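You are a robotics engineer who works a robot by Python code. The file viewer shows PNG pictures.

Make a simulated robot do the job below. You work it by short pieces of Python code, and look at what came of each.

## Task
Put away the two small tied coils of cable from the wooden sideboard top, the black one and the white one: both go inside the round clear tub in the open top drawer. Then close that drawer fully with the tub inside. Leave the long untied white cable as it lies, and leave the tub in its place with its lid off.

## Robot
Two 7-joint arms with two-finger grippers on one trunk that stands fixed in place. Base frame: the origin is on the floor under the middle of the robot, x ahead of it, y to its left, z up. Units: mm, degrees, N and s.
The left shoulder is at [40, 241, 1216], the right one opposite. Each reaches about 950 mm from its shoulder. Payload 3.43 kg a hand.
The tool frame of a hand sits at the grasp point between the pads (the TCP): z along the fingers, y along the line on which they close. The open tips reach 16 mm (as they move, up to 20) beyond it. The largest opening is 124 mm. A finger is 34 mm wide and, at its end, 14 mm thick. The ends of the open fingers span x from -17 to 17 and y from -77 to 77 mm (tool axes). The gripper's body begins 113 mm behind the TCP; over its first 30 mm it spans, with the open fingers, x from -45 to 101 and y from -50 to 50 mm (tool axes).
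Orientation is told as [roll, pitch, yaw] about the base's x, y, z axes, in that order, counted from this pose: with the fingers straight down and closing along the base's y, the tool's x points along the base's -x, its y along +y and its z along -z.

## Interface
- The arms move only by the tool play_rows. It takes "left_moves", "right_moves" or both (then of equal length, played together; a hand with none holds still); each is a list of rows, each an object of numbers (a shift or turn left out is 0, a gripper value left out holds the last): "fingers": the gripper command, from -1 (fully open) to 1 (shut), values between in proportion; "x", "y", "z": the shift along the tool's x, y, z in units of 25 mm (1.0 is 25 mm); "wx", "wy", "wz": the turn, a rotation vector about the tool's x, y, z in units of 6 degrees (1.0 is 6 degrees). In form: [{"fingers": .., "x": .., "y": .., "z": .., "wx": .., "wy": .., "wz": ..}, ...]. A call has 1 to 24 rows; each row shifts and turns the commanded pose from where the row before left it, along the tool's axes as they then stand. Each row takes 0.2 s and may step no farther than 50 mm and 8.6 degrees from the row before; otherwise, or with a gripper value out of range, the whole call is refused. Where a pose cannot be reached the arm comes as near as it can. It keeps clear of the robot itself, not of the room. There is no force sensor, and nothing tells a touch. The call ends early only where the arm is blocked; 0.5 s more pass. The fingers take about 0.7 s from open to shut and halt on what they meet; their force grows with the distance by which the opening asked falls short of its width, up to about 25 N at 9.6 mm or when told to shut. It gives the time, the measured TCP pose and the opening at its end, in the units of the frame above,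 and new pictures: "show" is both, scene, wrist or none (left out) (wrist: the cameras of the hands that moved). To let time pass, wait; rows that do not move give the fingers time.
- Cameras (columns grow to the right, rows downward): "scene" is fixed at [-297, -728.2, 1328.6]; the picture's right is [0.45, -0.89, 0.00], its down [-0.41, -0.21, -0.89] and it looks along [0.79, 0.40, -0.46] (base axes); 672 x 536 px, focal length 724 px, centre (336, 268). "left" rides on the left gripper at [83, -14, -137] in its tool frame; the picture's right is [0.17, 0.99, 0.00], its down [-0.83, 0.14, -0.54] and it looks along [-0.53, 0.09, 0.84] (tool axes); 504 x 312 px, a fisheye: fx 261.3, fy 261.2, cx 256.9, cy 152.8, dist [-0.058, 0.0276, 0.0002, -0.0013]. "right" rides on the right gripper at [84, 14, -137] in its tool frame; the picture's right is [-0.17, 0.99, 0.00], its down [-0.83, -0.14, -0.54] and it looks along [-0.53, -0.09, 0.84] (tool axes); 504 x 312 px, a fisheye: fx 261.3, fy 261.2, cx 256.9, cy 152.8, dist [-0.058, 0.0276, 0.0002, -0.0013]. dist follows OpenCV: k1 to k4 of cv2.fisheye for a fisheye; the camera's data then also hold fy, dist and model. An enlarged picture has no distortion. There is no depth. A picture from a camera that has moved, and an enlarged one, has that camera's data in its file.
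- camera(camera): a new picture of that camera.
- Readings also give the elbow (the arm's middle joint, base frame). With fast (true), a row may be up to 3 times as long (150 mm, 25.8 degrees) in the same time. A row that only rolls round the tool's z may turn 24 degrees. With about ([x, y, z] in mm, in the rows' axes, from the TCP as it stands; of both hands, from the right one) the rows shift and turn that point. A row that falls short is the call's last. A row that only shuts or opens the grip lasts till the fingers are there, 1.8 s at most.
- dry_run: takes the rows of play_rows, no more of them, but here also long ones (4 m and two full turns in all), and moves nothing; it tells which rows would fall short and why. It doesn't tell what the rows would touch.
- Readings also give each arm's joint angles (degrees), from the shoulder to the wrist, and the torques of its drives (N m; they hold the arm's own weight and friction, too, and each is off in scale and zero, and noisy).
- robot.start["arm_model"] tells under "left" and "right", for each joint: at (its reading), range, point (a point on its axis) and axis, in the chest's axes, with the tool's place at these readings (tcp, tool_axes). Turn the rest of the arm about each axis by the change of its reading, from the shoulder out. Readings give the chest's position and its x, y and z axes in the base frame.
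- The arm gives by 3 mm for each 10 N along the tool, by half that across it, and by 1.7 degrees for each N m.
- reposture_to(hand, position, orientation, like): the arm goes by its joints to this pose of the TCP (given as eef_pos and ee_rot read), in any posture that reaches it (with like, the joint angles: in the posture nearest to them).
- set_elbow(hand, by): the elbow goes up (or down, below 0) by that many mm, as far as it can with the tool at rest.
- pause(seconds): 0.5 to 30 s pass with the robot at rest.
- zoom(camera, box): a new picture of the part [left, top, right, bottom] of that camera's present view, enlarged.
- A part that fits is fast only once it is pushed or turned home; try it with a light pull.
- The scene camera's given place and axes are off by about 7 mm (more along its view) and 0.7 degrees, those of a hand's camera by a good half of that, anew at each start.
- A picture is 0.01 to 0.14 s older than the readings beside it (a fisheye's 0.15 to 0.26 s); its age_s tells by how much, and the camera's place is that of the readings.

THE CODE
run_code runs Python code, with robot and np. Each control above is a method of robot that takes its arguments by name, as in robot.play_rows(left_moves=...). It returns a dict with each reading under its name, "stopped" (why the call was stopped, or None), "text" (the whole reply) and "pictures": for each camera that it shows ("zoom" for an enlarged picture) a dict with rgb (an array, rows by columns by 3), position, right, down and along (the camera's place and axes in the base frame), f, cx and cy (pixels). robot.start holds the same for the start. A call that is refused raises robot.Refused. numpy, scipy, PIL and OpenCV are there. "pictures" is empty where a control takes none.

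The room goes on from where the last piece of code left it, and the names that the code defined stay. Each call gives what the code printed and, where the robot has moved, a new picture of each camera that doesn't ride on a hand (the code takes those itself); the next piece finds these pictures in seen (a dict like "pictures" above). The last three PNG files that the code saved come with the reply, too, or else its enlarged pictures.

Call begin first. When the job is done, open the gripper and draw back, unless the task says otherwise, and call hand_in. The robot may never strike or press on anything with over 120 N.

Request:
begin()

```text
The code runs in /workdir/runs/start0.
t: 0.0
left_eef_pos: [487.9, -63.7, 1035.6]
left_ee_rot: [0.0, -0.1, -27.7]
left_grip_width: 124.1
left_joint angles: [92.8, 7.3, -83.1, 88.3, 133.5, -120.2, 94.5]
left_joint torques: [22.32, 1.14, 9.08, -2.54, -0.19, -0.04, 0.09]
left_elbow: [407.0, 258.9, 1236.8]
right_eef_pos: [251.5, -609.4, 1009.2]
right_ee_rot: [0.0, 0.1, 0.0]
right_grip_width: 123.9
right_joint angles: [85.9, 6.9, 81.2, 115.5, 46.1, 124.6, 14.3]
right_joint torques: [17.12, -0.45, -10.24, 1.12, -0.23, 0.17, 0.07]
right_elbow: [398.0, -315.6, 1196.6]
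chest position: [-0.3, -1.3, 1214.8]
chest axes: [[1.0, 0.0, 0.0], [0.0, 1.0, 0.0], [0.0, 0.0, 1.0]]
at 0 s; pictures: scene
```

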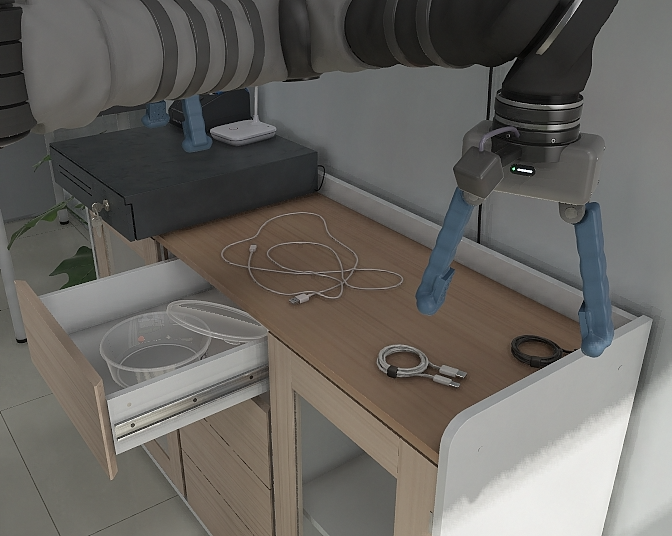

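```python
import numpy as np, cv2, json
from PIL import Image
print(robot.start.keys())
for k,v in robot.start.items():
    if k not in ('pictures','text'): print(k, v)
def save(p,name):
    Image.fromarray(p['rgb']).save(name)
L=robot.camera(camera='left'); R=robot.camera(camera='right')
for n,r in (('left',L),('right',R)):
    p=r['pictures'][n]
    print({k:v for k,v in p.items() if k!='rgb'})
    Image.fromarray(p['rgb']).resize((1008,624),Image.LANCZOS).save(n+'.png')
z=robot.zoom(camera='scene',box=[0,240,300,480])
save(z['pictures']['zoom'],'z.png')
print({k:v for k,v in z['pictures']['zoom'].items() if k!='rgb'}, z['pictures']['zoom']['rgb'].shape)
```

```text
dict_keys(['stopped', 'text', 't', 'left_eef_pos', 'left_ee_rot', 'left_grip_width', 'left_joint angles', 'left_joint torques', 'left_elbow', 'right_eef_pos', 'right_ee_rot', 'right_grip_width', 'right_joint angles', 'right_joint torques', 'right_elbow', 'chest position', 'chest axes', 'pictures', 'arm_model'])
stopped None
t 0.0
left_eef_pos [487.9, -63.7, 1035.6]
left_ee_rot [0.0, -0.1, -27.7]
left_grip_width 124.1
left_joint angles [92.8, 7.3, -83.1, 88.3, 133.5, -120.2, 94.5]
left_joint torques [22.32, 1.14, 9.08, -2.54, -0.19, -0.04, 0.09]
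left_elbow [407.0, 258.9, 1236.8]
right_eef_pos [251.5, -609.4, 1009.2]
right_ee_rot [0.0, 0.1, 0.0]
right_grip_width 123.9
right_joint angles [85.9, 6.9, 81.2, 115.5, 46.1, 124.6, 14.3]
right_joint torques [17.12, -0.45, -10.24, 1.12, -0.23, 0.17, 0.07]
right_elbow [398.0, -315.6, 1196.6]
chest position [-0.3, -1.3, 1214.8]
chest axes [[1.0, 0.0, 0.0], [0.0, 1.0, 0.0], [0.0, 0.0, 1.0]]
arm_model {'left': {'at': [92.76, 7.33, -83.06, 88.29, 133.55, -120.24, 94.55], 'range': [[-66.0, 170.0], [-23.0, 147.0], [-147.0, 147.0], [2.0, 144.0], [-164.0, 164.0], [-164.0, 164.0], [-172.0, 172.0]], 'point': [[40.0, 168.3, 0.0], [40.0, 241.2, 0.0], [148.9, 255.3, 5.2], [406.6, 257.3, 21.5], [453.4, 157.8, 36.5], [487.4, -64.0, 65.5], [487.5, -64.0, 10.5]], 'axis': [[0.0, -1.0, 0.0], [-0.0482, 0.0, 0.9988], [-0.9907, -0.1277, -0.0478], [0.0632, -0.1199, -0.9908], [-0.1502, 0.9803, -0.1282], [-0.7321, 0.4634, 0.4993], [-0.0007, 0.0007, 1.0]], 'slides': [False, False, False, False, False, False, False], 'tcp': [487.6, -64.2, -179.5], 'tool_axes': [[-0.8848, 0.466, -0.0009], [0.466, 0.8848, -0.0003], [0.0007, -0.0007, -1.0]]}, 'right': {'at': [85.94, 6.94, 81.2, 115.47, 46.07, 124.59, 14.28], 'range': [[-66.0, 170.0], [-23.0, 147.0], [-147.0, 147.0], [2.0, 144.0], [-164.0, 164.0], [-164.0, 164.0], [-172.0, 172.0]], 'point': [[40.0, -168.4, 0.0], [40.0, -241.3, 0.0], [148.8, -254.5, -7.7], [399.3, -316.2, -20.7], [370.0, -421.5, -1.9], [251.6, -610.1, 37.9], [251.6, -610.1, -17.1]], 'axis': [[0.0, -1.0, 0.0], [-0.0708, 0.0, -0.9975], [0.9902, -0.1208, -0.0703], [-0.0885, -0.1518, -0.9844], [-0.5235, -0.8337, 0.1756], [0.2135, -0.8393, -0.5], [0.0, -0.0002, -1.0]], 'slides': [False, False, False, False, False, False, False], 'tcp': [251.6, -610.2, -207.1], 'tool_axes': [[-1.0, 0.0, 0.0],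 [0.0, 1.0, -0.0002], [0.0, -0.0002, -1.0]]}}
{'position': array([ 407.7,  -36.6, 1172.6]), 'right': array([0.3134, 0.9497, 0.0014]), 'down': array([ 0.7993, -0.2645,  0.5396]), 'along': array([ 0.5128, -0.168 , -0.8419]), 'f': 261.3, 'cx': 256.9, 'cy': 152.8, 'fy': 261.2, 'dist': array([-0.058 ,  0.0276,  0.0002, -0.0013]), 'model': 'fisheye', 'age_s': 0.234}
{'position': array([ 168.7, -597.2, 1147.2]), 'right': array([ 1.642e-01,  9.865e-01, -7.000e-04]), 'down': array([ 0.8306, -0.138 ,  0.5396]), 'along': array([ 0.5322, -0.0891, -0.8419]), 'f': 261.3, 'cx': 256.9, 'cy': 152.8, 'fy': 261.2, 'dist': array([-0.058 ,  0.0276,  0.0002, -0.0013]), 'model': 'fisheye', 'age_s': 0.222}
{'position': array([-297. , -728.2, 1328.6]), 'right': array([ 0.4495, -0.8933,  0.    ]), 'down': array([-0.4122, -0.2074, -0.8872]), 'along': array([ 0.7925,  0.3988, -0.4614]), 'f': 1617.3, 'cx': 750.4, 'cy': 62.5, 'age_s': 0.049} (536, 672, 3)
at 0 s; pictures: left.png, right.png, z.png
```

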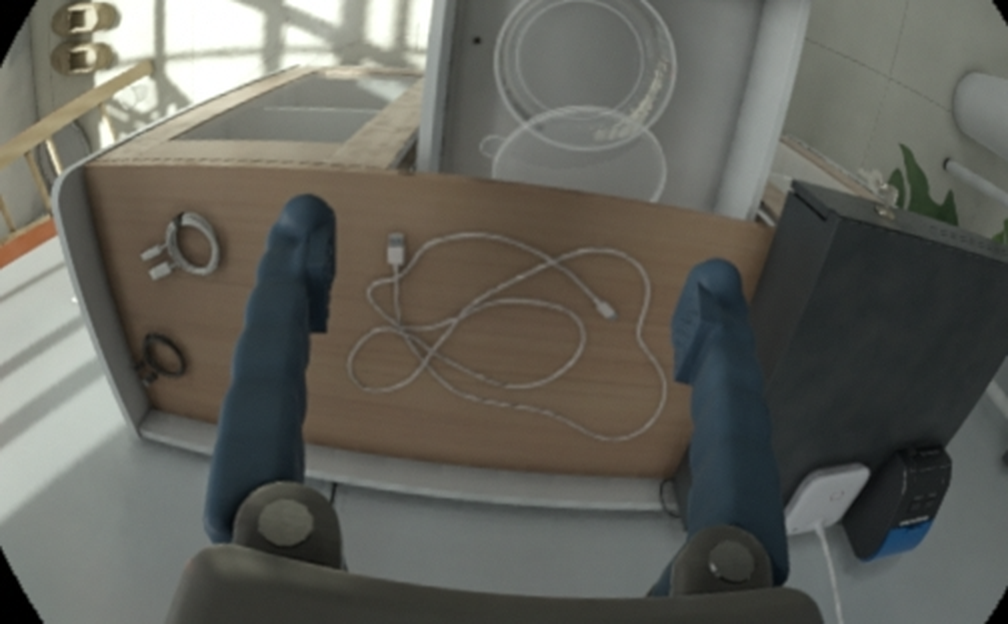

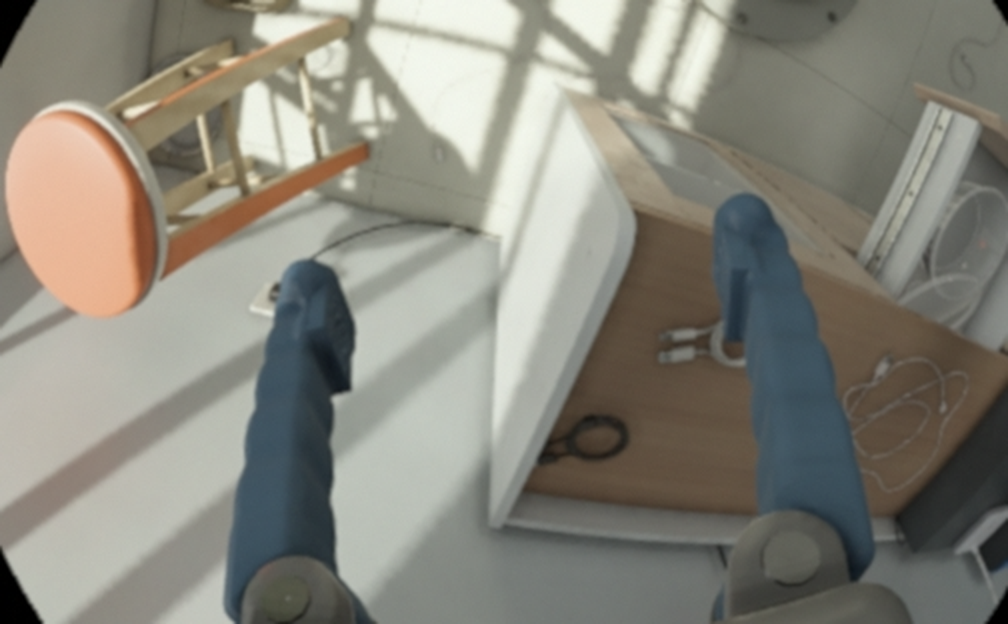

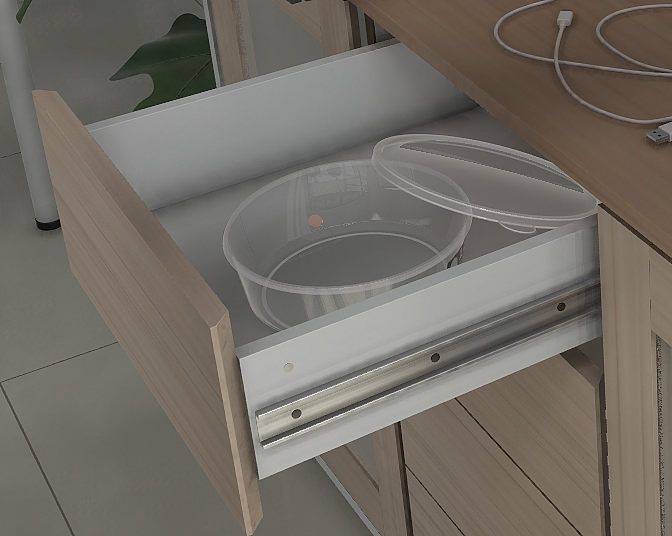

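```python
from scipy.spatial.transform import Rotation as Rot
def ray(p,u,v):
    if p.get('model')=='fisheye':
        K=np.array([[p['f'],0,p['cx']],[0,p['fy'],p['cy']],[0,0,1.]])
        xy=cv2.fisheye.undistortPoints(np.array([[[u,v]]],float),K,np.array(p['dist'],float))[0,0]
    else:
        xy=np.array([(u-p['cx'])/p['f'],(v-p['cy'])/p.get('fy',p['f'])])
    d=np.array(p['right'])*xy[0]+np.array(p['down'])*xy[1]+np.array(p['along'])
    return np.array(p['position'],float), d/np.linalg.norm(d)
def onz(p,u,v,z):
    o,d=ray(p,u,v); return o+d*(z-o[2])/d[2]
def proj(p,X):
    X=np.atleast_2d(np.array(X,float))-np.array(p['position'])
    c=np.stack([X@np.array(p['right']),X@np.array(p['down']),X@np.array(p['along'])],1)
    if p.get('model')=='fisheye':
        r=np.hypot(c[:,0],c[:,1]); th=np.arctan2(r,c[:,2]); k=p['dist']
        td=th*(1+k[0]*th**2+k[1]*th**4+k[2]*th**6+k[3]*th**8)
        s=td/np.maximum(r,1e-9)
        return np.stack([p['f']*c[:,0]*s+p['cx'],p['fy']*c[:,1]*s+p['cy']],1)
    return np.stack([p['f']*c[:,0]/c[:,2]+p['cx'],p.get('fy',p['f'])*c[:,1]/c[:,2]+p['cy']],1)
def tri(*obs):
    A=np.zeros((3,3));b=np.zeros(3);rs=[]
    for p,u,v in obs:
        o,d=ray(p,u,v);M=np.eye(3)-np.outer(d,d);A+=M;b+=M@o;rs.append((o,M))
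    X=np.linalg.solve(A,b)
    return X.round(1),[round(float(np.linalg.norm(M@(X-o))),1) for o,M in rs]
S0=robot.start['pictures']['scene']; L0=L['pictures']['left']; R0=R['pictures']['right']
print('usb long',tri((S0,297,299),(L0,198,123),(R0,442,183)))
print('small plug',tri((S0,252,248),(L0,303,154)))
print('white coil',tri((S0,402,360),(L0,96,122)))
print('black coil',tri((S0,536,350),(L0,82,177),(R0,299,218)))
z1=robot.zoom(camera='scene',box=[350,290,650,450])['pictures']['zoom'];save(z1,'z1.png')
z2=robot.zoom(camera='left',box=[200,0,400,130])['pictures']['zoom'];save(z2,'z2.png')
z3=robot.zoom(camera='scene',box=[90,270,290,400])['pictures']['zoom'];save(z3,'z3.png')
for q in (z1,z2,z3): print({k:v for k,v in q.items() if k!='rgb'}, q['rgb'].shape)
```

```text
usb long (array([ 575.5, -208.4,  749.9]), [10.1, 6.9, 8.8])
small plug (array([710.9, -40.2, 737.4]), [6.4, 6.4])
white coil (array([ 492.9, -429.4,  741.9]), [5.9, 5.9])
black coil (array([ 607.2, -583.1,  741.9]), [11.4, 8.5, 10.3])
{'position': array([-297. , -728.2, 1328.6]), 'right': array([ 0.4495, -0.8933,  0.    ]), 'down': array([-0.4122, -0.2074, -0.8872]), 'along': array([ 0.7925,  0.3988, -0.4614]), 'f': 1622.1, 'cx': -31.4, 'cy': 39.5, 'age_s': 0.049} (536, 672, 3)
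{'position': array([ 407.7,  -36.6, 1172.6]), 'right': array([0.3134, 0.9497, 0.0014]), 'down': array([ 0.7993, -0.2645,  0.5396]), 'along': array([ 0.5128, -0.168 , -0.8419]), 'f': 506.3, 'cx': 130.3, 'cy': 473.6, 'age_s': 0.234} (504, 504, 3)
{'position': array([-297. , -728.2, 1328.6]), 'right': array([ 0.4495, -0.8933,  0.    ]), 'down': array([-0.4122, -0.2074, -0.8872]), 'along': array([ 0.7925,  0.3988, -0.4614]), 'f': 2433.2, 'cx': 826.6, 'cy': 42.9, 'age_s': 0.049} (536, 672, 3)
at 0 s; pictures: z1.png, z2.png, z3.png
```

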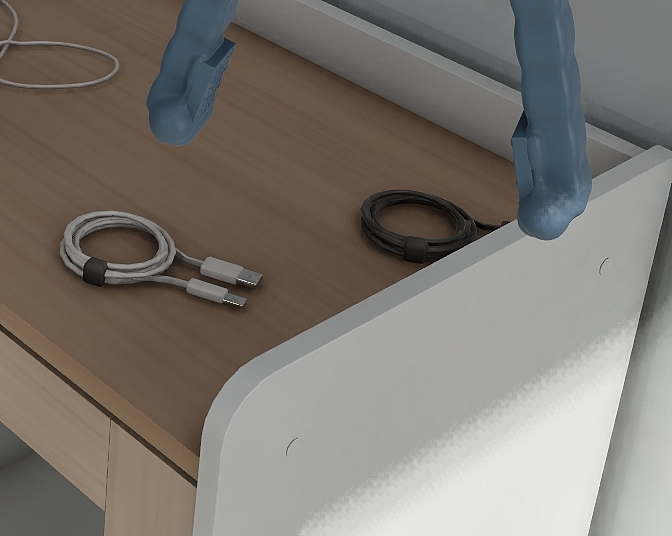

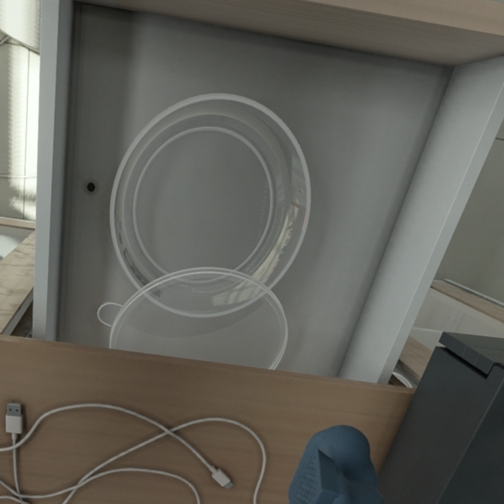

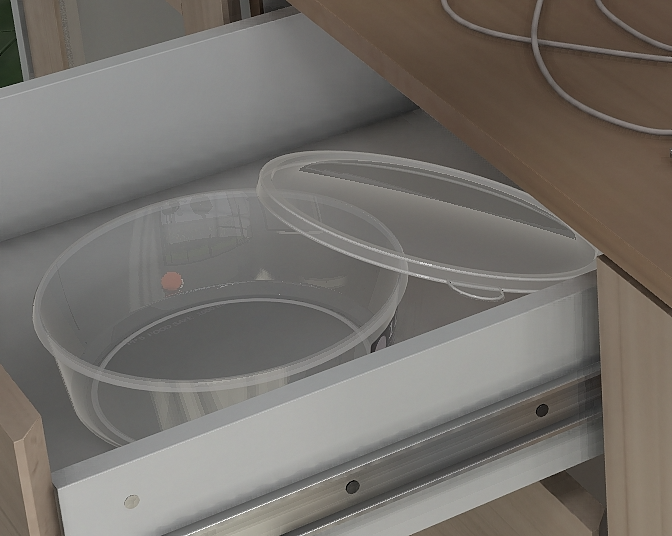

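```python
for nm,(u,v) in dict(fe1=(160,237),fe2=(270,332),fe3=(438,458),be1=(322,193),be2=(578,322)).items():
    print(nm,onz(S0,u,v,740).round())
for nm,(u,v) in dict(fe1=(386,112),fe2=(207,86),fe3=(44,82),be1=(335,239),be2=(75,204)).items():
    print('L',nm,onz(L0,u,v,740).round())
print('drawer right wall top meets front', tri((S0,108,399),(R0,465,51)))
print('drawer front top right', tri((S0,100,385),(R0,459,43)))
for z in (700,720,740):
    print(z,[onz(S0,u,v,z).round() for u,v in [(15,281),(100,385),(108,399),(267,338),(38,297),(178,260)]])
print('tub rim',tri((S0,155,341),(L0,293,33)))
for z in (650,670,690):
    print(z,[onz(z2,u,v,z).round() for u,v in [(110,210),(310,200),(215,95),(205,315)]])
    print(z,[onz(z3,u,v,z).round() for u,v in [(34,320),(408,265),(230,190),(200,392)]])
```

```text
fe1 [677. 140. 740.]
fe2 [ 483. -225.  740.]
fe3 [ 337. -543.  740.]
be1 [1020.  -31.  740.]
be2 [ 720. -634.  740.]
L fe1 [660. 150. 740.]
L fe2 [ 512. -162.  740.]
L fe3 [ 343. -516.  740.]
L be1 [1009.   -6.  740.]
L be2 [ 673. -689.  740.]
drawer right wall top meets front (array([ 268.6, -118.2,  701.1]), [26.7, 26.7])
drawer front top right (array([ 239.8, -159.1,  745.3]), [44.0, 44.0])
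700 [array([475., 314., 700.]), array([305., -46., 700.]), array([286., -79., 700.]), array([ 518., -195.,  700.]), array([451., 231., 700.]), array([676., 101., 700.])]
720 [array([450., 280., 720.]), array([286., -68., 720.]), array([267., -99., 720.]), array([ 493., -212.,  720.]), array([427., 200., 720.]), array([645.,  75., 720.])]
740 [array([425., 247., 740.]), array([267., -89., 740.]), array([ 249., -120.,  740.]), array([ 467., -229.,  740.]), array([403., 170., 740.]), array([614.,  49., 740.])]
tub rim (array([483.7,  11.9, 652.8]), [3.8, 3.8])
650 [array([447., -68., 650.]), array([496., 107., 650.]), array([394.,  43., 650.]), array([567.,  -8., 650.])]
650 [array([426.,  76., 650.]), array([551., -61., 650.]), array([569.,  69., 650.]), array([415., -38., 650.])]
670 [array([445., -67., 670.]), array([493., 102., 670.]), array([395.,  40., 670.]), array([561.,  -9., 670.])]
670 [array([405.,  52., 670.]), array([526., -80., 670.]), array([544.,  46., 670.]), array([394., -58., 670.])]
690 [array([444., -66., 690.]), array([490.,  96., 690.]), array([395.,  37., 690.]), array([555., -10., 690.])]
690 [array([383.,  28., 690.]), array([ 501., -100.,  690.]), array([518.,  22., 690.]), array([373., -78., 690.])]
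at 0 s; pictures: none, as the robot has not moved
```

```python
RB=np.diag([-1.,1,-1])
def Rrpy(r,p,y): return Rot.from_euler('xyz',[r,p,y],degrees=True).as_matrix()@RB
def rpy(Rm): return Rot.from_matrix(Rm@RB.T).as_euler('xyz',degrees=True)
state={'r':robot.start}
def upd(r):
    if 'left_eef_pos' in r and 'right_eef_pos' in r: state['r']=r
    else:
        s=dict(state['r']); s.update({k:v for k,v in r.items()}); state['r']=s
    return r
def pose(h):
    r=state['r']; return np.array(r[h+'_eef_pos'],float),Rrpy(*r[h+'_ee_rot'])
def mkrows(p0,Ra,p1,Rb,step=30,ang=7,fingers=None,n=None):
    p1=np.array(p1,float)
    rv=Rot.from_matrix(Ra.T@Rb).as_rotvec()
    if n is None: n=max(1,int(np.ceil(np.linalg.norm(p1-p0)/step)),int(np.ceil(np.degrees(np.linalg.norm(rv))/ang)))
    rows=[];Rc=Ra.copy();dR=Rot.from_rotvec(rv/n).as_matrix()
    for i in range(n):
        d=Rc.T@((p1-p0)/n)/25; w=np.degrees(rv/n)/6
        row=dict(x=float(d[0]),y=float(d[1]),z=float(d[2]),wx=float(w[0]),wy=float(w[1]),wz=float(w[2]))
        if fingers is not None: row['fingers']=float(fingers)
        rows.append(row);Rc=Rc@dR
    return rows
def rep(h,r):
    print(h,r[h+'_eef_pos'],r[h+'_ee_rot'],'w',r[h+'_grip_width'],'elbow',r[h+'_elbow'],'q',r[h+'_joint angles'],'tq',r[h+'_joint torques'],'stopped',r['stopped'])
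def move(h,p1,Rb=None,step=30,ang=7,fingers=None,quiet=False):
    p0,Ra=pose(h)
    if Rb is None: Rb=Ra
    rows=mkrows(p0,Ra,p1,Rb,step,ang,fingers)
    for i in range(0,len(rows),24):
        r=upd(robot.play_rows(**{h+'_moves':rows[i:i+24]}))
        if r['stopped']: print(r['text']);break
    if not quiet: rep(h,r)
    return r
def dry(h,wps):
    p0,Ra=pose(h);rows=[]
    for p1,Rb in wps:
        rows+=mkrows(p0,Ra,p1,Rb,n=1);p0,Ra=np.array(p1,float),Rb
    r=robot.dry_run(**{h+'_moves':rows});print(r['text']);return r
def grip(h,f,extra=1):
    r=upd(robot.play_rows(**{h+'_moves':[{'fingers':float(f)}]+[{}]*extra}));rep(h,r);return r
def cam(c,name=None,sc=2):
    p=robot.camera(camera=c)['pictures'][c]
    if name:
        im=Image.fromarray(p['rgb']); im.resize((im.width*sc,im.height*sc),Image.LANCZOS).save(name)
    return p
def zoom(c,box,name=None):
    p=robot.zoom(camera=c,box=[int(b) for b in box])['pictures']['zoom']
    if name: save(p,name)
    return p
dry('right',[([450,-520,930],Rrpy(0,0,-26))])
r=move('right',[450,-520,930],Rrpy(0,0,-26))
print(r['text'])
R1=cam('right','r1.png')
```

```text
every row is in reach
right [451.2, -520.3, 928.2] [0.1, 0.0, -26.1] w 123.9 elbow [376.6, -214.1, 1066.5] q [64.2, -8.9, 67.2, 99.8, 56.4, 144.3, 67.6] tq [21.12, 1.98, -9.65, 3.68, -0.13, 0.44, 0.07] stopped None
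t: 2.3
left_eef_pos: [487.9, -63.7, 1035.6]
left_ee_rot: [0.0, -0.1, -27.7]
left_grip_width: 124.1
left_joint angles: [92.8, 7.3, -83.1, 88.3, 133.5, -120.2, 94.5]
left_joint torques: [21.95, 1.02, 9.48, -3.01, -0.15, -0.05, -0.01]
left_elbow: [407.0, 258.9, 1236.8]
right_eef_pos: [451.2, -520.3, 928.2]
right_ee_rot: [0.1, 0.0, -26.1]
right_grip_width: 123.9
right_joint angles: [64.2, -8.9, 67.2, 99.8, 56.4, 144.3, 67.6]
right_joint torques: [21.12, 1.98, -9.65, 3.68, -0.13, 0.44, 0.07]
right_elbow: [376.6, -214.1, 1066.5]
right joints allow a turn about the tool's z of: [110.0, -310.0]
chest position: [-0.3, -1.3, 1214.8]
chest axes: [[1.0, 0.0, 0.0], [0.0, 1.0, 0.0], [0.0, 0.0, 1.0]]
at 2 s; pictures: scene, r1.png
```

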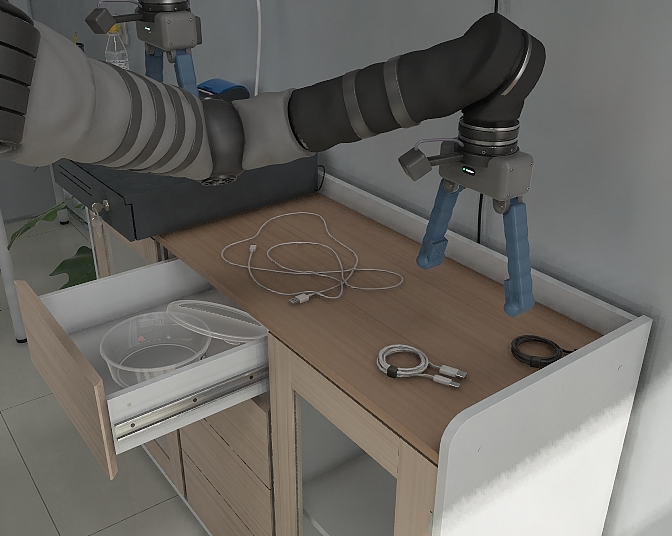

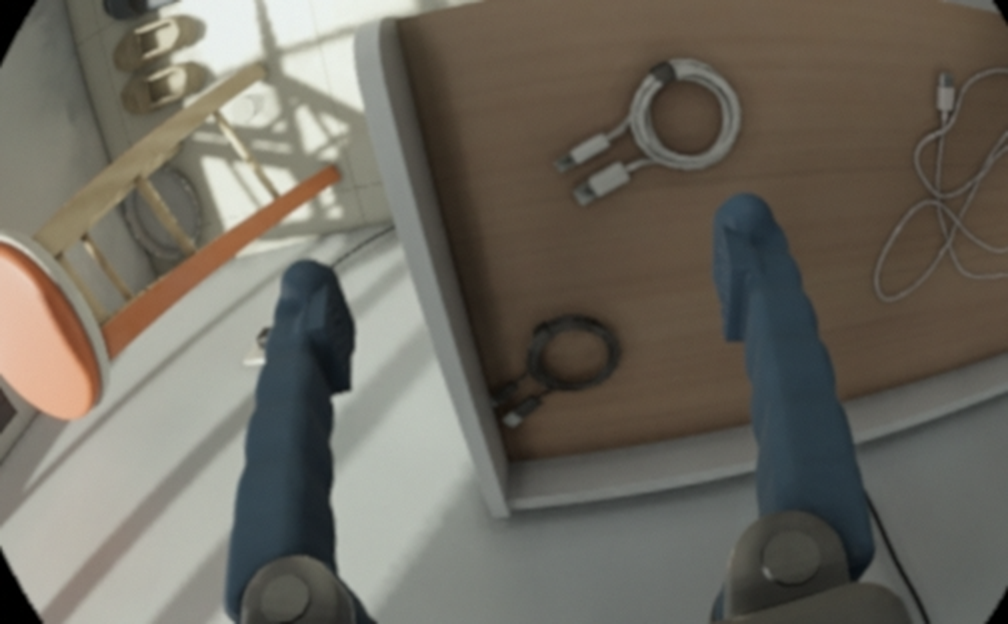

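```python
Wa=zoom('right',[265,15,385,115],'wa.png'); Ba=zoom('right',[225,135,325,235],'ba.png')
print(Wa['rgb'].shape,Ba['rgb'].shape)
r=move('right',[540,-430,900],Rrpy(0,0,-26))
R2=cam('right','r2.png')
```

```text
(504, 504, 3) (504, 504, 3)
right [536.7, -430.7, 901.2] [0.1, 0.0, -26.1] w 123.9 elbow [350.9, -175.5, 1032.5] q [56.8, -14.2, 54.2, 90.6, 64.4, 148.3, 86.9] tq [22.38, 0.19, -8.89, 5.86, -0.14, 0.37, 0.06] stopped None
at 4 s; pictures: scene, wa.png, ba.png, r2.png
```

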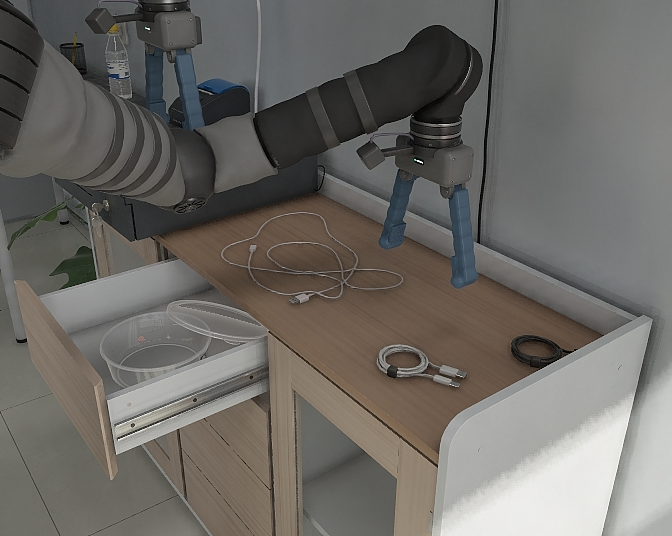

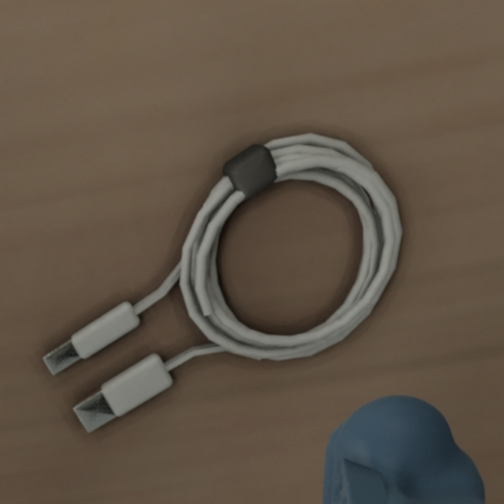

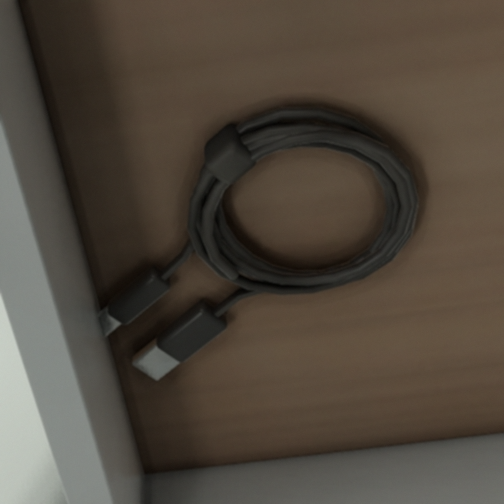

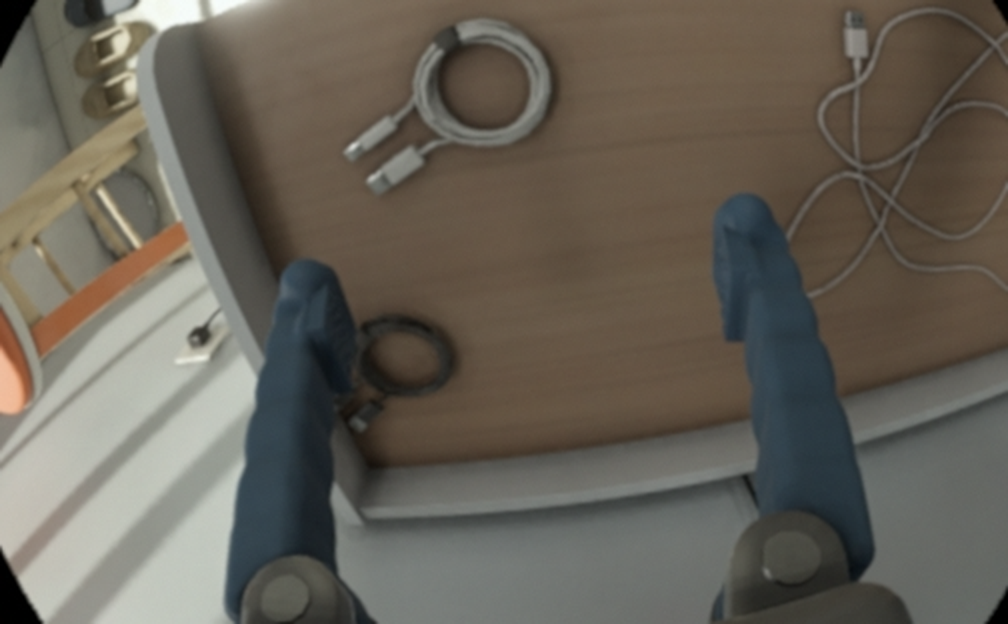

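```python
r=upd(robot.pause(seconds=0.5));rep('right',r)
Wb=zoom('right',[165,0,285,105],'wb.png'); Bb=zoom('right',[150,140,245,235],'bb.png')
```

```text
right [537.1, -430.7, 901.2] [0.2, -0.1, -26.1] w 123.9 elbow [350.9, -175.5, 1032.5] q [56.8, -14.2, 54.2, 90.5, 64.6, 148.3, 86.9] tq [23.11, 0.73, -8.3, 5.32, -0.19, 0.18, 0.01] stopped None
at 4 s; pictures: scene, wb.png, bb.png
```

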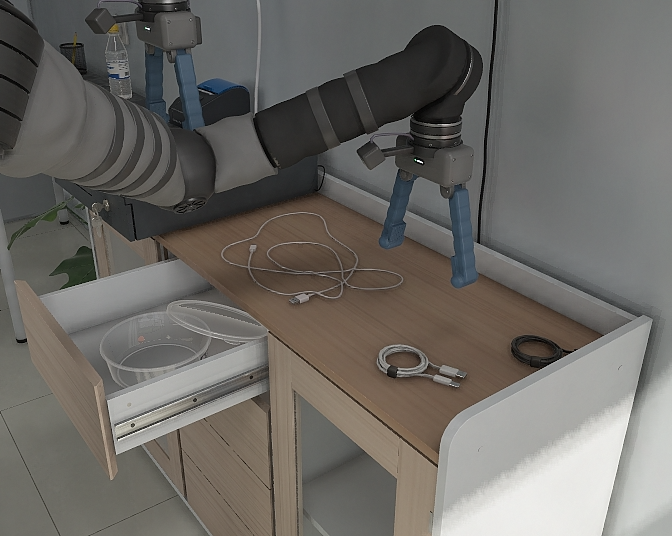

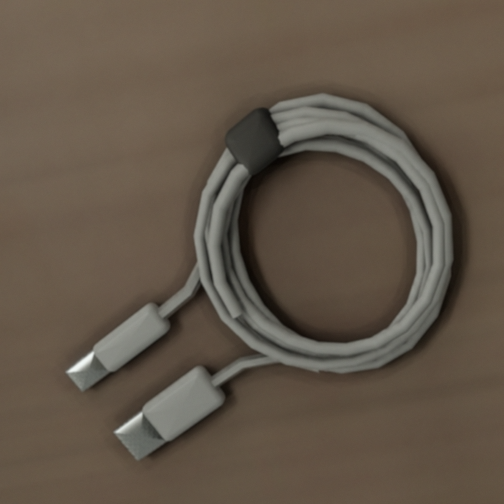

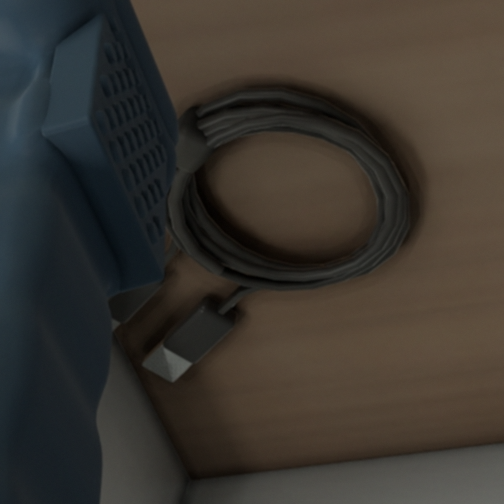

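```python
print('tie top',tri((Wa,250,170),(Wb,253,140)))
print('cable end',tri((Wa,207,314),(Wb,237,315)))
print('usbA c1',tri((Wa,74,406),(Wb,114,432)),tri((Wa,88,432),(Wb,138,460)))
print('usbC',tri((Wa,43,357),(Wb,67,372)),tri((Wa,54,375),(Wb,83,391)))
print('black usbA',tri((Ba,157,380),(Bb,171,382)),tri((Ba,132,363),(Bb,143,364)))
print('corner',tri((Ba,146,472),(Bb,192,478)))
print('black cable end',tri((Ba,238,277),(Bb,221,272)))
print('long usb',tri((R1,473,46),(R2,428,20)), tri((R1,473,46),(R2,428,20),(L0,198,126)))
print('L/R white centre',tri((Wa,293,257),(Wb,330,246),(L0,95.5,122)))
def circ(P):
    P=np.array(P);A=np.c_[2*P[:,:2],np.ones(len(P))];s=np.linalg.lstsq(A,(P[:,:2]**2).sum(1),rcond=None)[0]
    return s[:2].round(1),round(float(np.sqrt(s[2]+s[0]**2+s[1]**2)),1)
for z in (742,748,754):
    print(z,'W',circ([onz(Wa,u,v,z) for u,v in [(310,134),(380,170),(402,230),(375,310),(310,355),(260,360),(200,330),(182,260),(200,205)]]),
      circ([onz(Wb,u,v,z) for u,v in [(325,94),(405,135),(453,240),(425,335),(350,372),(280,362),(210,300),(196,230)]]))
    print(z,'B',circ([onz(Ba,u,v,z) for u,v in [(305,104),(385,130),(420,195),(390,260),(300,293),(220,275),(189,220)]]),
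      circ([onz(Bb,u,v,z) for u,v in [(265,87),(360,120),(410,205),(380,262),(290,290),(200,265),(168,205)]]))
```

```text
tie top (array([ 459.5, -417.9,  768.5]), [0.7, 0.7])
cable end (array([ 490. , -449.2,  771. ]), [1.2, 1.2])
usbA c1 (array([ 494.1, -503.9,  764.1]), [0.6, 0.6]) (array([ 505.3, -504.7,  763.9]), [1.1, 1.1])
usbC (array([ 473. , -503.4,  761.6]), [0.7, 0.7]) (array([ 480. , -503.3,  763. ]), [1.1, 1.1])
black usbA (array([ 636.2, -652. ,  764.4]), [1.2, 1.2]) (array([ 626.7, -655.6,  762.1]), [1.2, 1.2])
corner (array([ 678.6, -687.4,  756.9]), [1.3, 1.3])
black cable end (array([ 608.1, -600.6,  772. ]), [1.2, 1.2])
long usb (array([ 578.1, -207.7,  761.9]), [0.6, 0.6]) (array([ 577.9, -204.3,  756.7]), [2.7, 2.6, 5.0])
L/R white centre (array([ 491.3, -416.6,  754.3]), [5.4, 1.8, 5.8])
742 W (array([ 500.8, -414.2]), 38.5) (array([ 491.8, -421.2]), 38.4)
742 B (array([ 618.7, -579.9]), 39.2) (array([ 611.2, -586.8]), 38.7)
748 W (array([ 498.6, -415.3]), 37.8) (array([ 491.3, -420.5]), 37.6)
748 B (array([ 614.3, -577.9]), 38.5) (array([ 608.3, -582.6]), 37.9)
754 W (array([ 496.5, -416.3]), 37.1) (array([ 490.9, -419.7]), 36.8)
754 B (array([ 610. , -575.9]), 37.8) (array([ 605.4, -578.5]), 37.1)
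at 4 s; pictures: none, as the robot has not moved
```

```python
dry('left',[([500,40,1000],Rrpy(0,0,-26)),([500,40,900],Rrpy(0,10,-26))])
r=move('left',[500,40,1000],Rrpy(0,0,-26))
r=move('left',[470,40,900],Rrpy(0,12,-26))
r=upd(robot.pause(seconds=0.5))
L1=cam('left','l1.png')
```

```text
every row is in reach
left [499.0, 38.1, 999.5] [0.1, 0.0, -26.1] w 124.1 elbow [387.9, 352.8, 1208.7] q [88.0, 22.5, -83.0, 99.0, 129.5, -119.0, 90.6] tq [22.79, 0.92, 9.17, -1.96, -0.08, -0.08, -0.1] stopped None
left [471.6, 41.0, 899.1] [-0.3, 12.1, -26.0] w 124.1 elbow [393.2, 330.8, 1151.8] q [79.3, 18.6, -87.8, 91.7, 129.8, -119.9, 88.4] tq [22.37, -0.25, 9.2, -0.55, -0.14, -0.03, 0.07] stopped None
at 8 s; pictures: scene, l1.png
```

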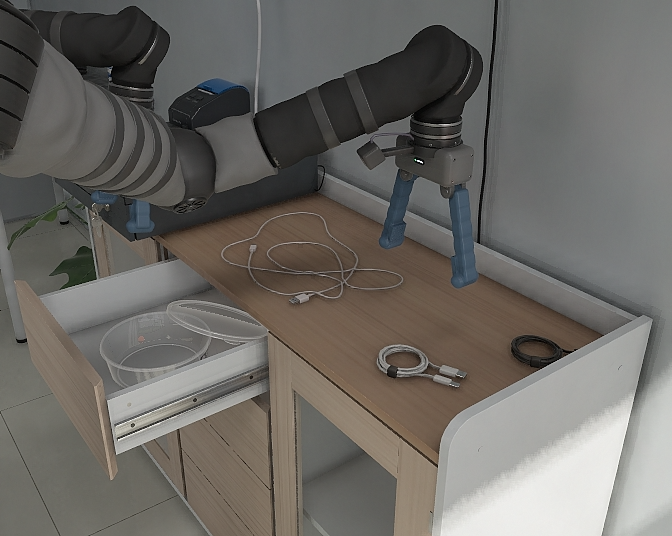

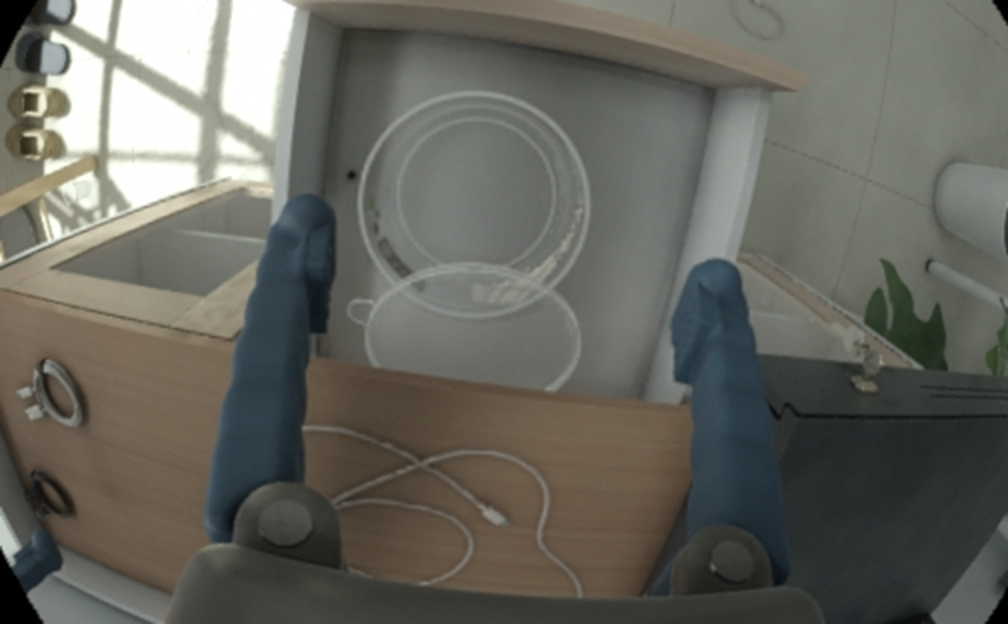

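```python
Ta=zoom('left',[160,35,310,200],'ta.png')
r=move('left',[330,110,880],Rrpy(0,5,-26))
r=upd(robot.pause(seconds=0.5))
L2=cam('left','l2.png')
c=proj(L2,[480,15,650])[0];print(c)
Tb=zoom('left',[c[0]-80,c[1]-75,c[0]+80,c[1]+85],'tb.png')
```

```text
left [330.6, 110.7, 882.3] [0.1, 4.7, -25.9] w 124.1 elbow [344.1, 433.2, 1132.6] q [74.5, 36.4, -90.7, 130.4, 115.5, -113.1, 105.3] tq [17.19, 2.02, 7.47, 0.4, -0.02, -0.02, 0.0] stopped None
[226.21372326 175.44297163]
at 10 s; pictures: scene, ta.png, l2.png, tb.png
```

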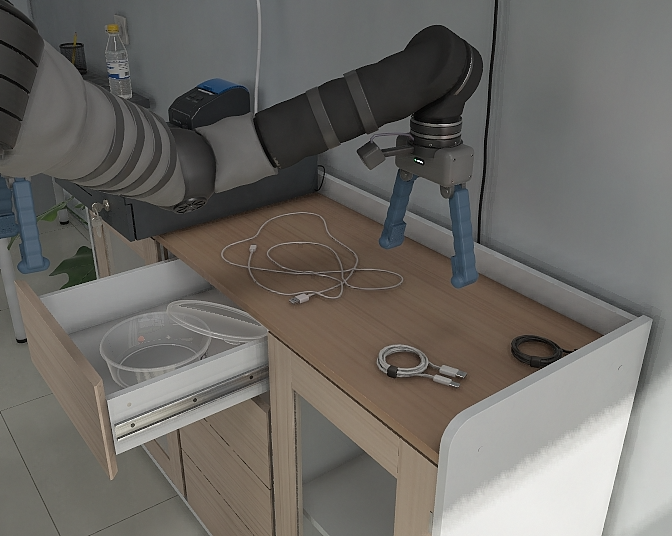

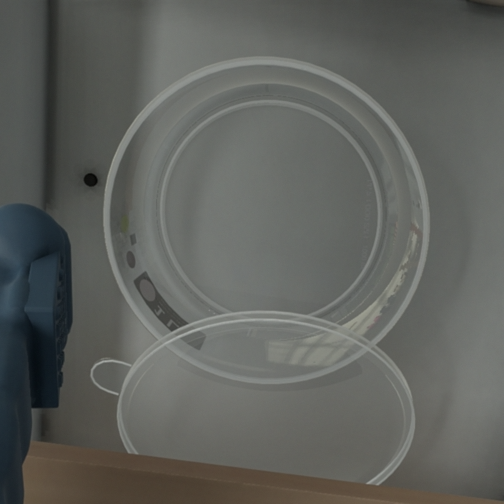

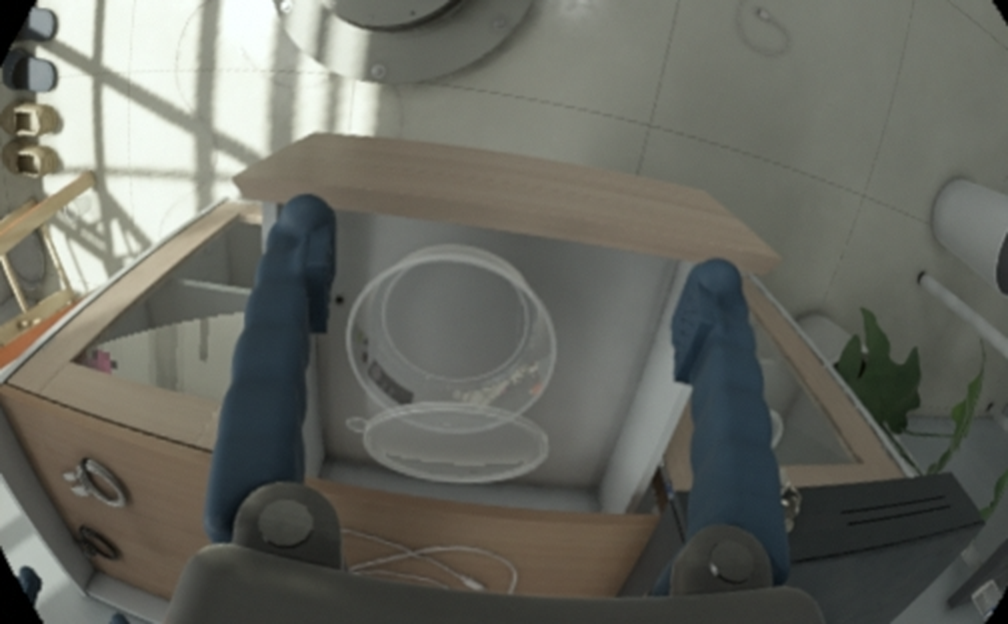

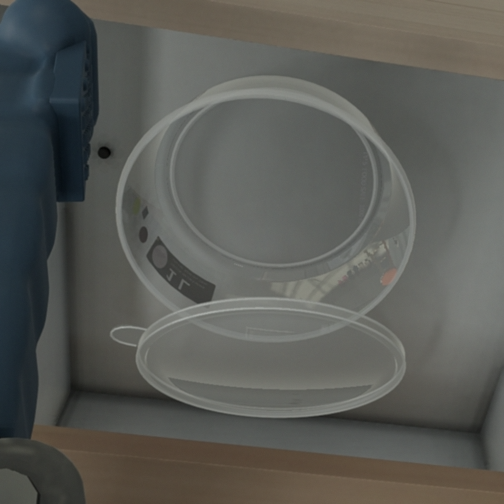

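```python
from scipy.optimize import least_squares
print('dot',tri((Ta,90,180),(Tb,104,152),(z2,91,187)))
print('tab',tri((Ta,91,374),(Tb,110,334)))
rimA=[(270,57),(200,69),(140,115),(110,175),(104,220),(120,290),(165,345),(270,383),(345,365),(405,300),(429,220),(415,155),(375,98),(325,67)]
rimB=[(265,89),(200,100),(145,138),(116,205),(130,265),(180,315),(270,341),(350,322),(400,270),(416,215),(400,165),(345,110)]
ftA=[(270,101),(200,123),(160,205),(180,275),(383,215),(360,140),(355,285)]
ftB=[(171,175),(190,228),(275,266),(350,238),(377,185),(360,135),(190,125)]
def fit(obs,x0,tilt=False):
    def res(x):
        n=np.array([x[4],x[5],1.]) if tilt else np.array([0,0,1.])
        n=n/np.linalg.norm(n);out=[]
        for p,pts in obs:
            for u,v in pts:
                o,d=ray(p,u,v);X=o+d*((x[:3]-o)@n)/(d@n);out.append(np.linalg.norm(X-x[:3])-x[3])
        return out
    s=least_squares(res,x0);return s.x.round(2),np.abs(s.fun).max().round(1)
print('rim',fit([(Ta,rimA),(Tb,rimB)],[480,15,660,85]))
print('foot',fit([(Ta,ftA),(Tb,ftB)],[480,15,610,60]))
lidA=[(260,311),(190,324),(135,362),(117,410),(128,452),(330,322),(390,358),(414,415),(385,480)]
lidB=[(265,297),(190,307),(136,355),(165,395),(280,418),(370,402),(406,362),(370,318)]
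print('lid',fit([(Ta,lidA),(Tb,lidB)],[600,-40,640,85,0.3,-0.15],True))
print('front top-left outer',tri((L1,405,39),(L2,390,129)))
print('front top-right outer',tri((L2,116.5,90),(S0,95,387)))
for z in (725,735,745): print(z,onz(L2,390,129,z).round(),onz(L2,116.5,90,z).round(), onz(L1,405,39,z).round())
print('small plug',tri((L1,248,258),(L0,303,154),(L2,238,292)))
print('top front edge',[onz(L1,u,v,755).round() for u,v in [(160,179),(250,194),(340,202),(100,168),(20,150)]])
```

```text
dot (array([424.2, -83. , 604.2]), [0.4, 1.4, 1.6])
tab (array([ 525.7, -110.6,  658.6]), [1.0, 1.0])
rim (array([476.71,  15.33, 659.75,  89.13]), np.float64(2.2))
foot (array([475.87,  15.89, 608.9 ,  67.99]), np.float64(2.7))
lid (array([ 5.9864e+02, -2.5450e+01,  6.4204e+02,  9.4260e+01,  3.6000e-01,
       -1.0000e-01]), np.float64(2.0))
front top-left outer (array([435.6, 278.8, 721.1]), [0.5, 0.5])
front top-right outer (array([275.3, -65.3, 720.9]), [2.9, 2.9])
725 [433. 276. 725.] [273. -61. 725.] [436. 277. 725.]
735 [427. 271. 735.] [272. -55. 735.] [435. 270. 735.]
745 [422. 266. 745.] [272. -48. 745.] [434. 263. 745.]
small plug (array([700.4, -36.4, 742.8]), [0.6, 0.4, 0.5])
top front edge [array([ 525., -102.,  755.]), array([579.,   5., 755.]), array([632., 120., 755.]), array([ 483., -189.,  755.]), array([ 402., -357.,  755.])]
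at 10 s; pictures: none, as the robot has not moved
```

```python
dry('left',[([330,400,950],Rrpy(0,0,-26))])
r=move('left',[330,400,950],Rrpy(0,0,-26))
dry('right',[([492,-418,860],Rrpy(0,0,-90)),([492,-418,755],Rrpy(0,0,-90))])
dry('right',[([605,-577,860],Rrpy(0,0,-80)),([605,-577,755],Rrpy(0,0,-80))])
dry('right',[([605,-577,860],Rrpy(0,0,-80)@Rot.from_euler('y',-12,degrees=True).as_matrix()),([605,-577,755],Rrpy(0,0,-80)@Rot.from_euler('y',-12,degrees=True).as_matrix())])
```

```text
every row is in reach
left [331.0, 400.7, 948.4] [-0.3, 0.2, -26.2] w 124.1 elbow [70.6, 608.2, 1215.6] q [72.2, 90.2, -76.7, 133.8, 120.3, -105.0, 50.5] tq [8.19, 5.77, 8.15, -2.71, -0.24, -0.12, 0.1] stopped None
every row is in reach
right hand would fall short: row 2 (row 2: joint 7 at its end (1 is at the shoulder); short by 92.0 mm and 0.0 degrees; another posture of the arm reaches the last pose)
right hand would fall short: row 1, 2 (row 1: joint 7 at its end (1 is at the shoulder); short by 3.0 mm and 1.0 degrees; another posture of the arm reaches the last pose)
at 13 s; pictures: scene
```

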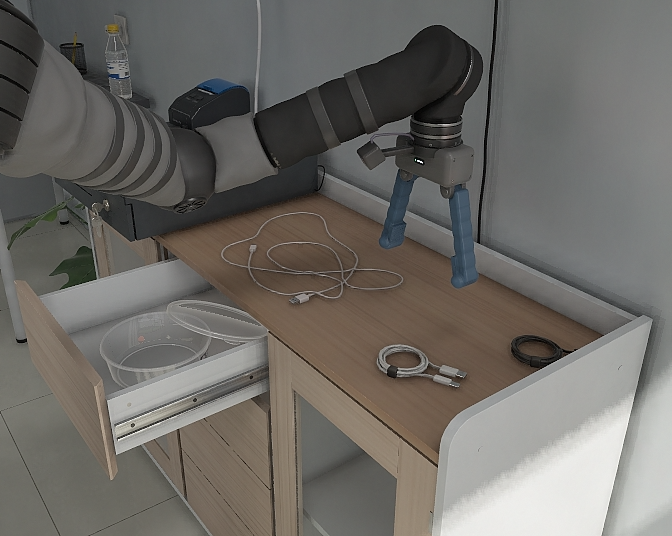

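```python
AM=robot.start['arm_model']; CH=np.array([0,0,1216.])
def fk(h,q,pts=False):
    m=AM[h];Rm=np.eye(3);t=np.zeros(3);P=[]
    for i in range(7):
        a=np.array(m['axis'][i]);a=a/np.linalg.norm(a);p=np.array(m['point'][i])
        P.append(Rm@p+t+CH)
        Ri=Rot.from_rotvec(a*np.radians(q[i]-m['at'][i])).as_matrix()
        t=t+Rm@(p-Ri@p);Rm=Rm@Ri
    X=Rm@np.array(m['tcp'])+t+CH;Rt=Rm@np.array(m['tool_axes']).T
    return (X,Rt,np.array(P)) if pts else (X,Rt)
X,Rt=fk('right',state['r']['right_joint angles']);print(X,rpy(Rt),pose('right')[0])
def ik(h,X,Rt,q0,w=0.02,marg=4):
    rg=np.array(AM[h]['range']);lo=rg[:,0]+marg;hi=rg[:,1]-marg
    q0=np.clip(np.array(q0,float),lo+.01,hi-.01)
    def res(q):
        Y,Ry=fk(h,q);return np.r_[Y-X,3*np.degrees(Rot.from_matrix(Ry@Rt.T).as_rotvec()),w*(q-q0)]
    s=least_squares(res,q0,bounds=(lo,hi),max_nfev=60)
    return s.x,np.linalg.norm(s.fun[:6])
def Ty(a): return Rot.from_euler('y',a,degrees=True).as_matrix()
def Tx(a): return Rot.from_euler('x',a,degrees=True).as_matrix()
print((Rrpy(0,0,-80)@Ty(-12))[:,2])
rng=np.random.default_rng(0)
qn=state['r']['right_joint angles']
for nm,X,Rt in [('white',[492,-418,750],Rrpy(0,0,-90)),('black',[605,-577,750],Rrpy(0,0,-80)),('black t10',[605,-577,750],Rrpy(0,0,-80)@Ty(-10)),('black t20',[605,-577,750],Rrpy(0,0,-80)@Ty(-20)),('black y65 t15',[605,-577,750],Rrpy(0,0,-65)@Ty(-15)),('tub',[458,24,615],Rrpy(0,0,-26)),('tub tilt',[435,35,680],Rrpy(0,20,-26))]:
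    print(nm)
    for q0 in [qn,[60,10,70,50,-60,-100,0],[60,10,20,50,120,-100,0],[60,10,20,50,-120,-100,0],[60,30,70,40,90,90,90],[50,30,70,40,-90,-90,-90]]:
        q,e=ik('right',np.array(X,float),Rt,q0);print('   ',q.round(),round(e,1),fk('right',q,True)[2][3].round())
```

```text
[ 537.49565927 -430.28621935  900.85978714] [  0.3093709   -0.03188283 -26.05882647] [ 537.  -430.9  901.3]
[ 0.03610349 -0.20475305 -0.9781476 ]
white
    [ 45. -19.  63.  92.  91. 122. 168.] 4.5 [ 301. -148.  974.]
    [  44.  -19.   62.   91.   -5. -121.   74.] 0.0 [ 297. -148.  970.]
    [  25.   -1.   31.   91.   45. -147.  116.] 0.1 [ 221. -249.  896.]
    [  44.  -19.   62.   91.   -5. -121.   74.] 0.1 [ 297. -148.  970.]
    [ 45. -19.  63.  92.  91. 122. 168.] 4.5 [ 301. -148.  974.]
    [  44.  -19.   62.   91.   -5. -121.   74.] 0.1 [ 297. -148.  970.]
black
    [ 66.   7.  87.  49.  90.  92. 168.] 28.6 [ 370. -319. 1073.]
    [ 69.  16.  90.  28. -49. -89.  61.] 0.0 [ 361. -370. 1091.]
    [  54.   33.  -13.   28.   61. -101.   88.] 0.0 [ 309. -434. 1057.]
    [ 71.  16.  97.  28. -57. -86.  59.] 0.0 [ 363. -371. 1098.]
    [ 66.   7.  87.  49.  90.  92. 168.] 28.6 [ 370. -319. 1073.]
    [ 73.  16. 106.  28. -68. -83.  58.] 0.1 [ 366. -372. 1107.]
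black t10
    [ 68.   0.  92.  59.  90.  79. 168.] 30.4 [ 379. -275. 1078.]
    [ 66.   5.  86.  45. -51. -82.  54.] 0.0 [ 373. -301. 1073.]
    [  44.   30.   -4.   45.   48. -106.   96.] 0.0 [ 284. -421. 1008.]
    [ 69.   5.  92.  45. -58. -78.  52.] 0.0 [ 378. -301. 1085.]
    [ 68.   0.  92.  59.  90.  79. 168.] 30.4 [ 379. -275. 1078.]
    [ 73.   5. 103.  45. -70. -73.  49.] 0.0 [ 385. -304. 1105.]
black t20
    [ 74.  -5. 106.  68.  90.  57. 168.] 34.1 [ 392. -238. 1109.]
    [ 62.  -3.  80.  54. -52. -74.  52.] 0.0 [ 368. -256. 1050.]
    [  39.   26.   -0.   54.   36. -105.   98.] 0.0 [ 270. -401.  978.]
    [ 65.  -3.  85.  54. -58. -71.  51.] 0.0 [ 373. -254. 1060.]
    [ 74.  -5. 106.  68.  90.  57. 168.] 34.1 [ 392. -238. 1109.]
    [ 70.  -3.  97.  55. -71. -64.  47.] 0.0 [ 384. -255. 1088.]
black y65 t15
    [ 64.  -1.  83.  56.  91.  77. 168.] 1.1 [ 370. -267. 1056.]
    [ 64.  -1.  83.  55. -46. -77.  32.] 0.0 [ 370. -268. 1057.]
    [  37.   29.    0.   55.   44. -104.   82.] 0.0 [ 261. -416.  980.]
    [ 66.  -1.  88.  55. -51. -74.  30.] 0.0 [ 376. -267. 1068.]
    [ 64.  -1.  84.  56.  91.  77. 168.] 1.1 [ 371. -267. 1059.]
    [ 73.  -0. 103.  55. -67. -65.  25.] 0.0 [ 389. -270. 1103.]
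tub
    [ 14. -19. -10.  74. 133. 118. 168.] 54.4 [ 155. -117.  890.]
    [  15.  -19.  -18.   70.   22. -109.   84.] 0.0 [ 155. -113.  891.]
    [  17.  -13.  -28.   70.   33. -111.   92.] 0.0 [ 171. -145.  886.]
    [  15.  -19.  -18.   70.   22. -109.   84.] 0.0 [ 155. -113.  891.]
    [ 14. -19. -10.  74. 133. 118. 168.] 54.4 [ 155. -117.  890.]
    [  56.  -19.  143.    6. -114.  -82.   61.] 81.5 [ 317. -140.  997.]
tub tilt
    [ 22. -19. -12.  70. 125. 144. 168.] 9.7 [ 196. -116.  908.]
    [  60.  -19.  143.    6.  -95. -105.   69.] 65.1 [ 332. -140. 1017.]
    [  24.  -12.  -25.   70.   70. -138.  110.] 0.1 [ 213. -154.  904.]
    [  22.  -19.  -13.   70.   58. -141.  103.] 0.1 [ 196. -115.  908.]
    [ 22. -19. -12.  70. 125. 144. 168.] 9.7 [ 196. -116.  908.]
    [  60.  -19.  143.    6.  -95. -105.   69.] 65.1 [ 332. -140. 1017.]
at 13 s; pictures: none, as the robot has not moved
```

```python
r=move('right',[450,-450,980],Rrpy(0,0,-40))
q,e=ik('right',np.array([450,-450,980.]),Rrpy(0,0,-60),[45,20,30,110,45,-145,100]);print(q.round(),e,fk('right',q,True)[2][3].round())
for q0 in ([60,10,70,110,-30,-120,30],[50,30,50,110,0,-130,60]):
    q2,e=ik('right',np.array([450,-450,980.]),Rrpy(0,0,-60),q0);print(q2.round(),e,fk('right',q2,True)[2][3].round())
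```

```text
right [452.8, -450.0, 978.8] [-0.1, -0.3, -39.7] w 123.9 elbow [371.3, -146.7, 1100.9] q [69.0, -19.2, 64.2, 108.2, 44.3, 148.0, 78.1] tq [22.0, 0.26, -9.78, 3.25, -0.17, 0.25, 0.02] stopped None
[  66.  -17.   60.  108.   -2. -160.   50.] 0.017419426295034905 [ 372. -158. 1082.]
[  69.  -19.   64.  108.  -14. -149.   39.] 0.022618612570513775 [ 377. -149. 1101.]
[  66.  -17.   60.  108.   -3. -159.   49.] 0.005148815708753969 [ 372. -157. 1083.]
at 14 s; pictures: scene
```

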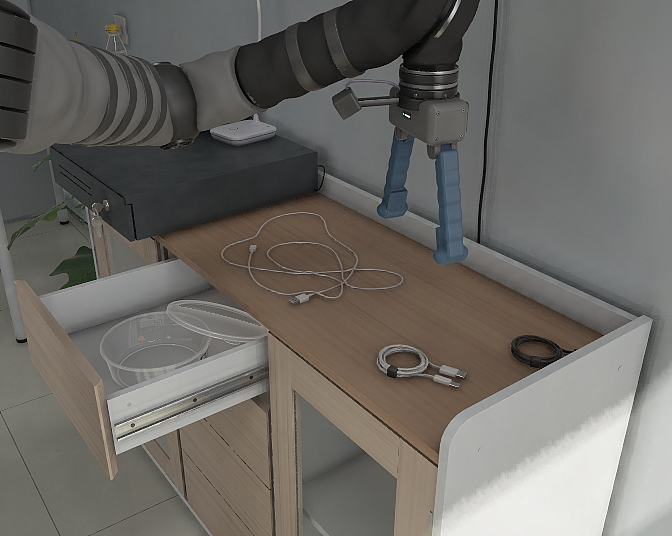

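```python
Xt=np.array([430,-500,1000.])
q,e=ik('right',Xt,Rrpy(0,0,-60),[80,5,80,108,-35,-125,20],w=0.05);print(q.round(),e,fk('right',q,True)[2][3].round())
try:
    r=upd(robot.reposture_to(hand='right',position=Xt.tolist(),orientation=[0,0,-60],like=q.round(1).tolist()));rep('right',r)
except robot.Refused as ex: print('refused',ex)
```

```text
[  81.  -15.   76.  107.  -38. -131.   17.] 0.011004499087332012 [ 399. -176. 1169.]
refused it found no way there; nothing moved
at 14 s; pictures: scene
```

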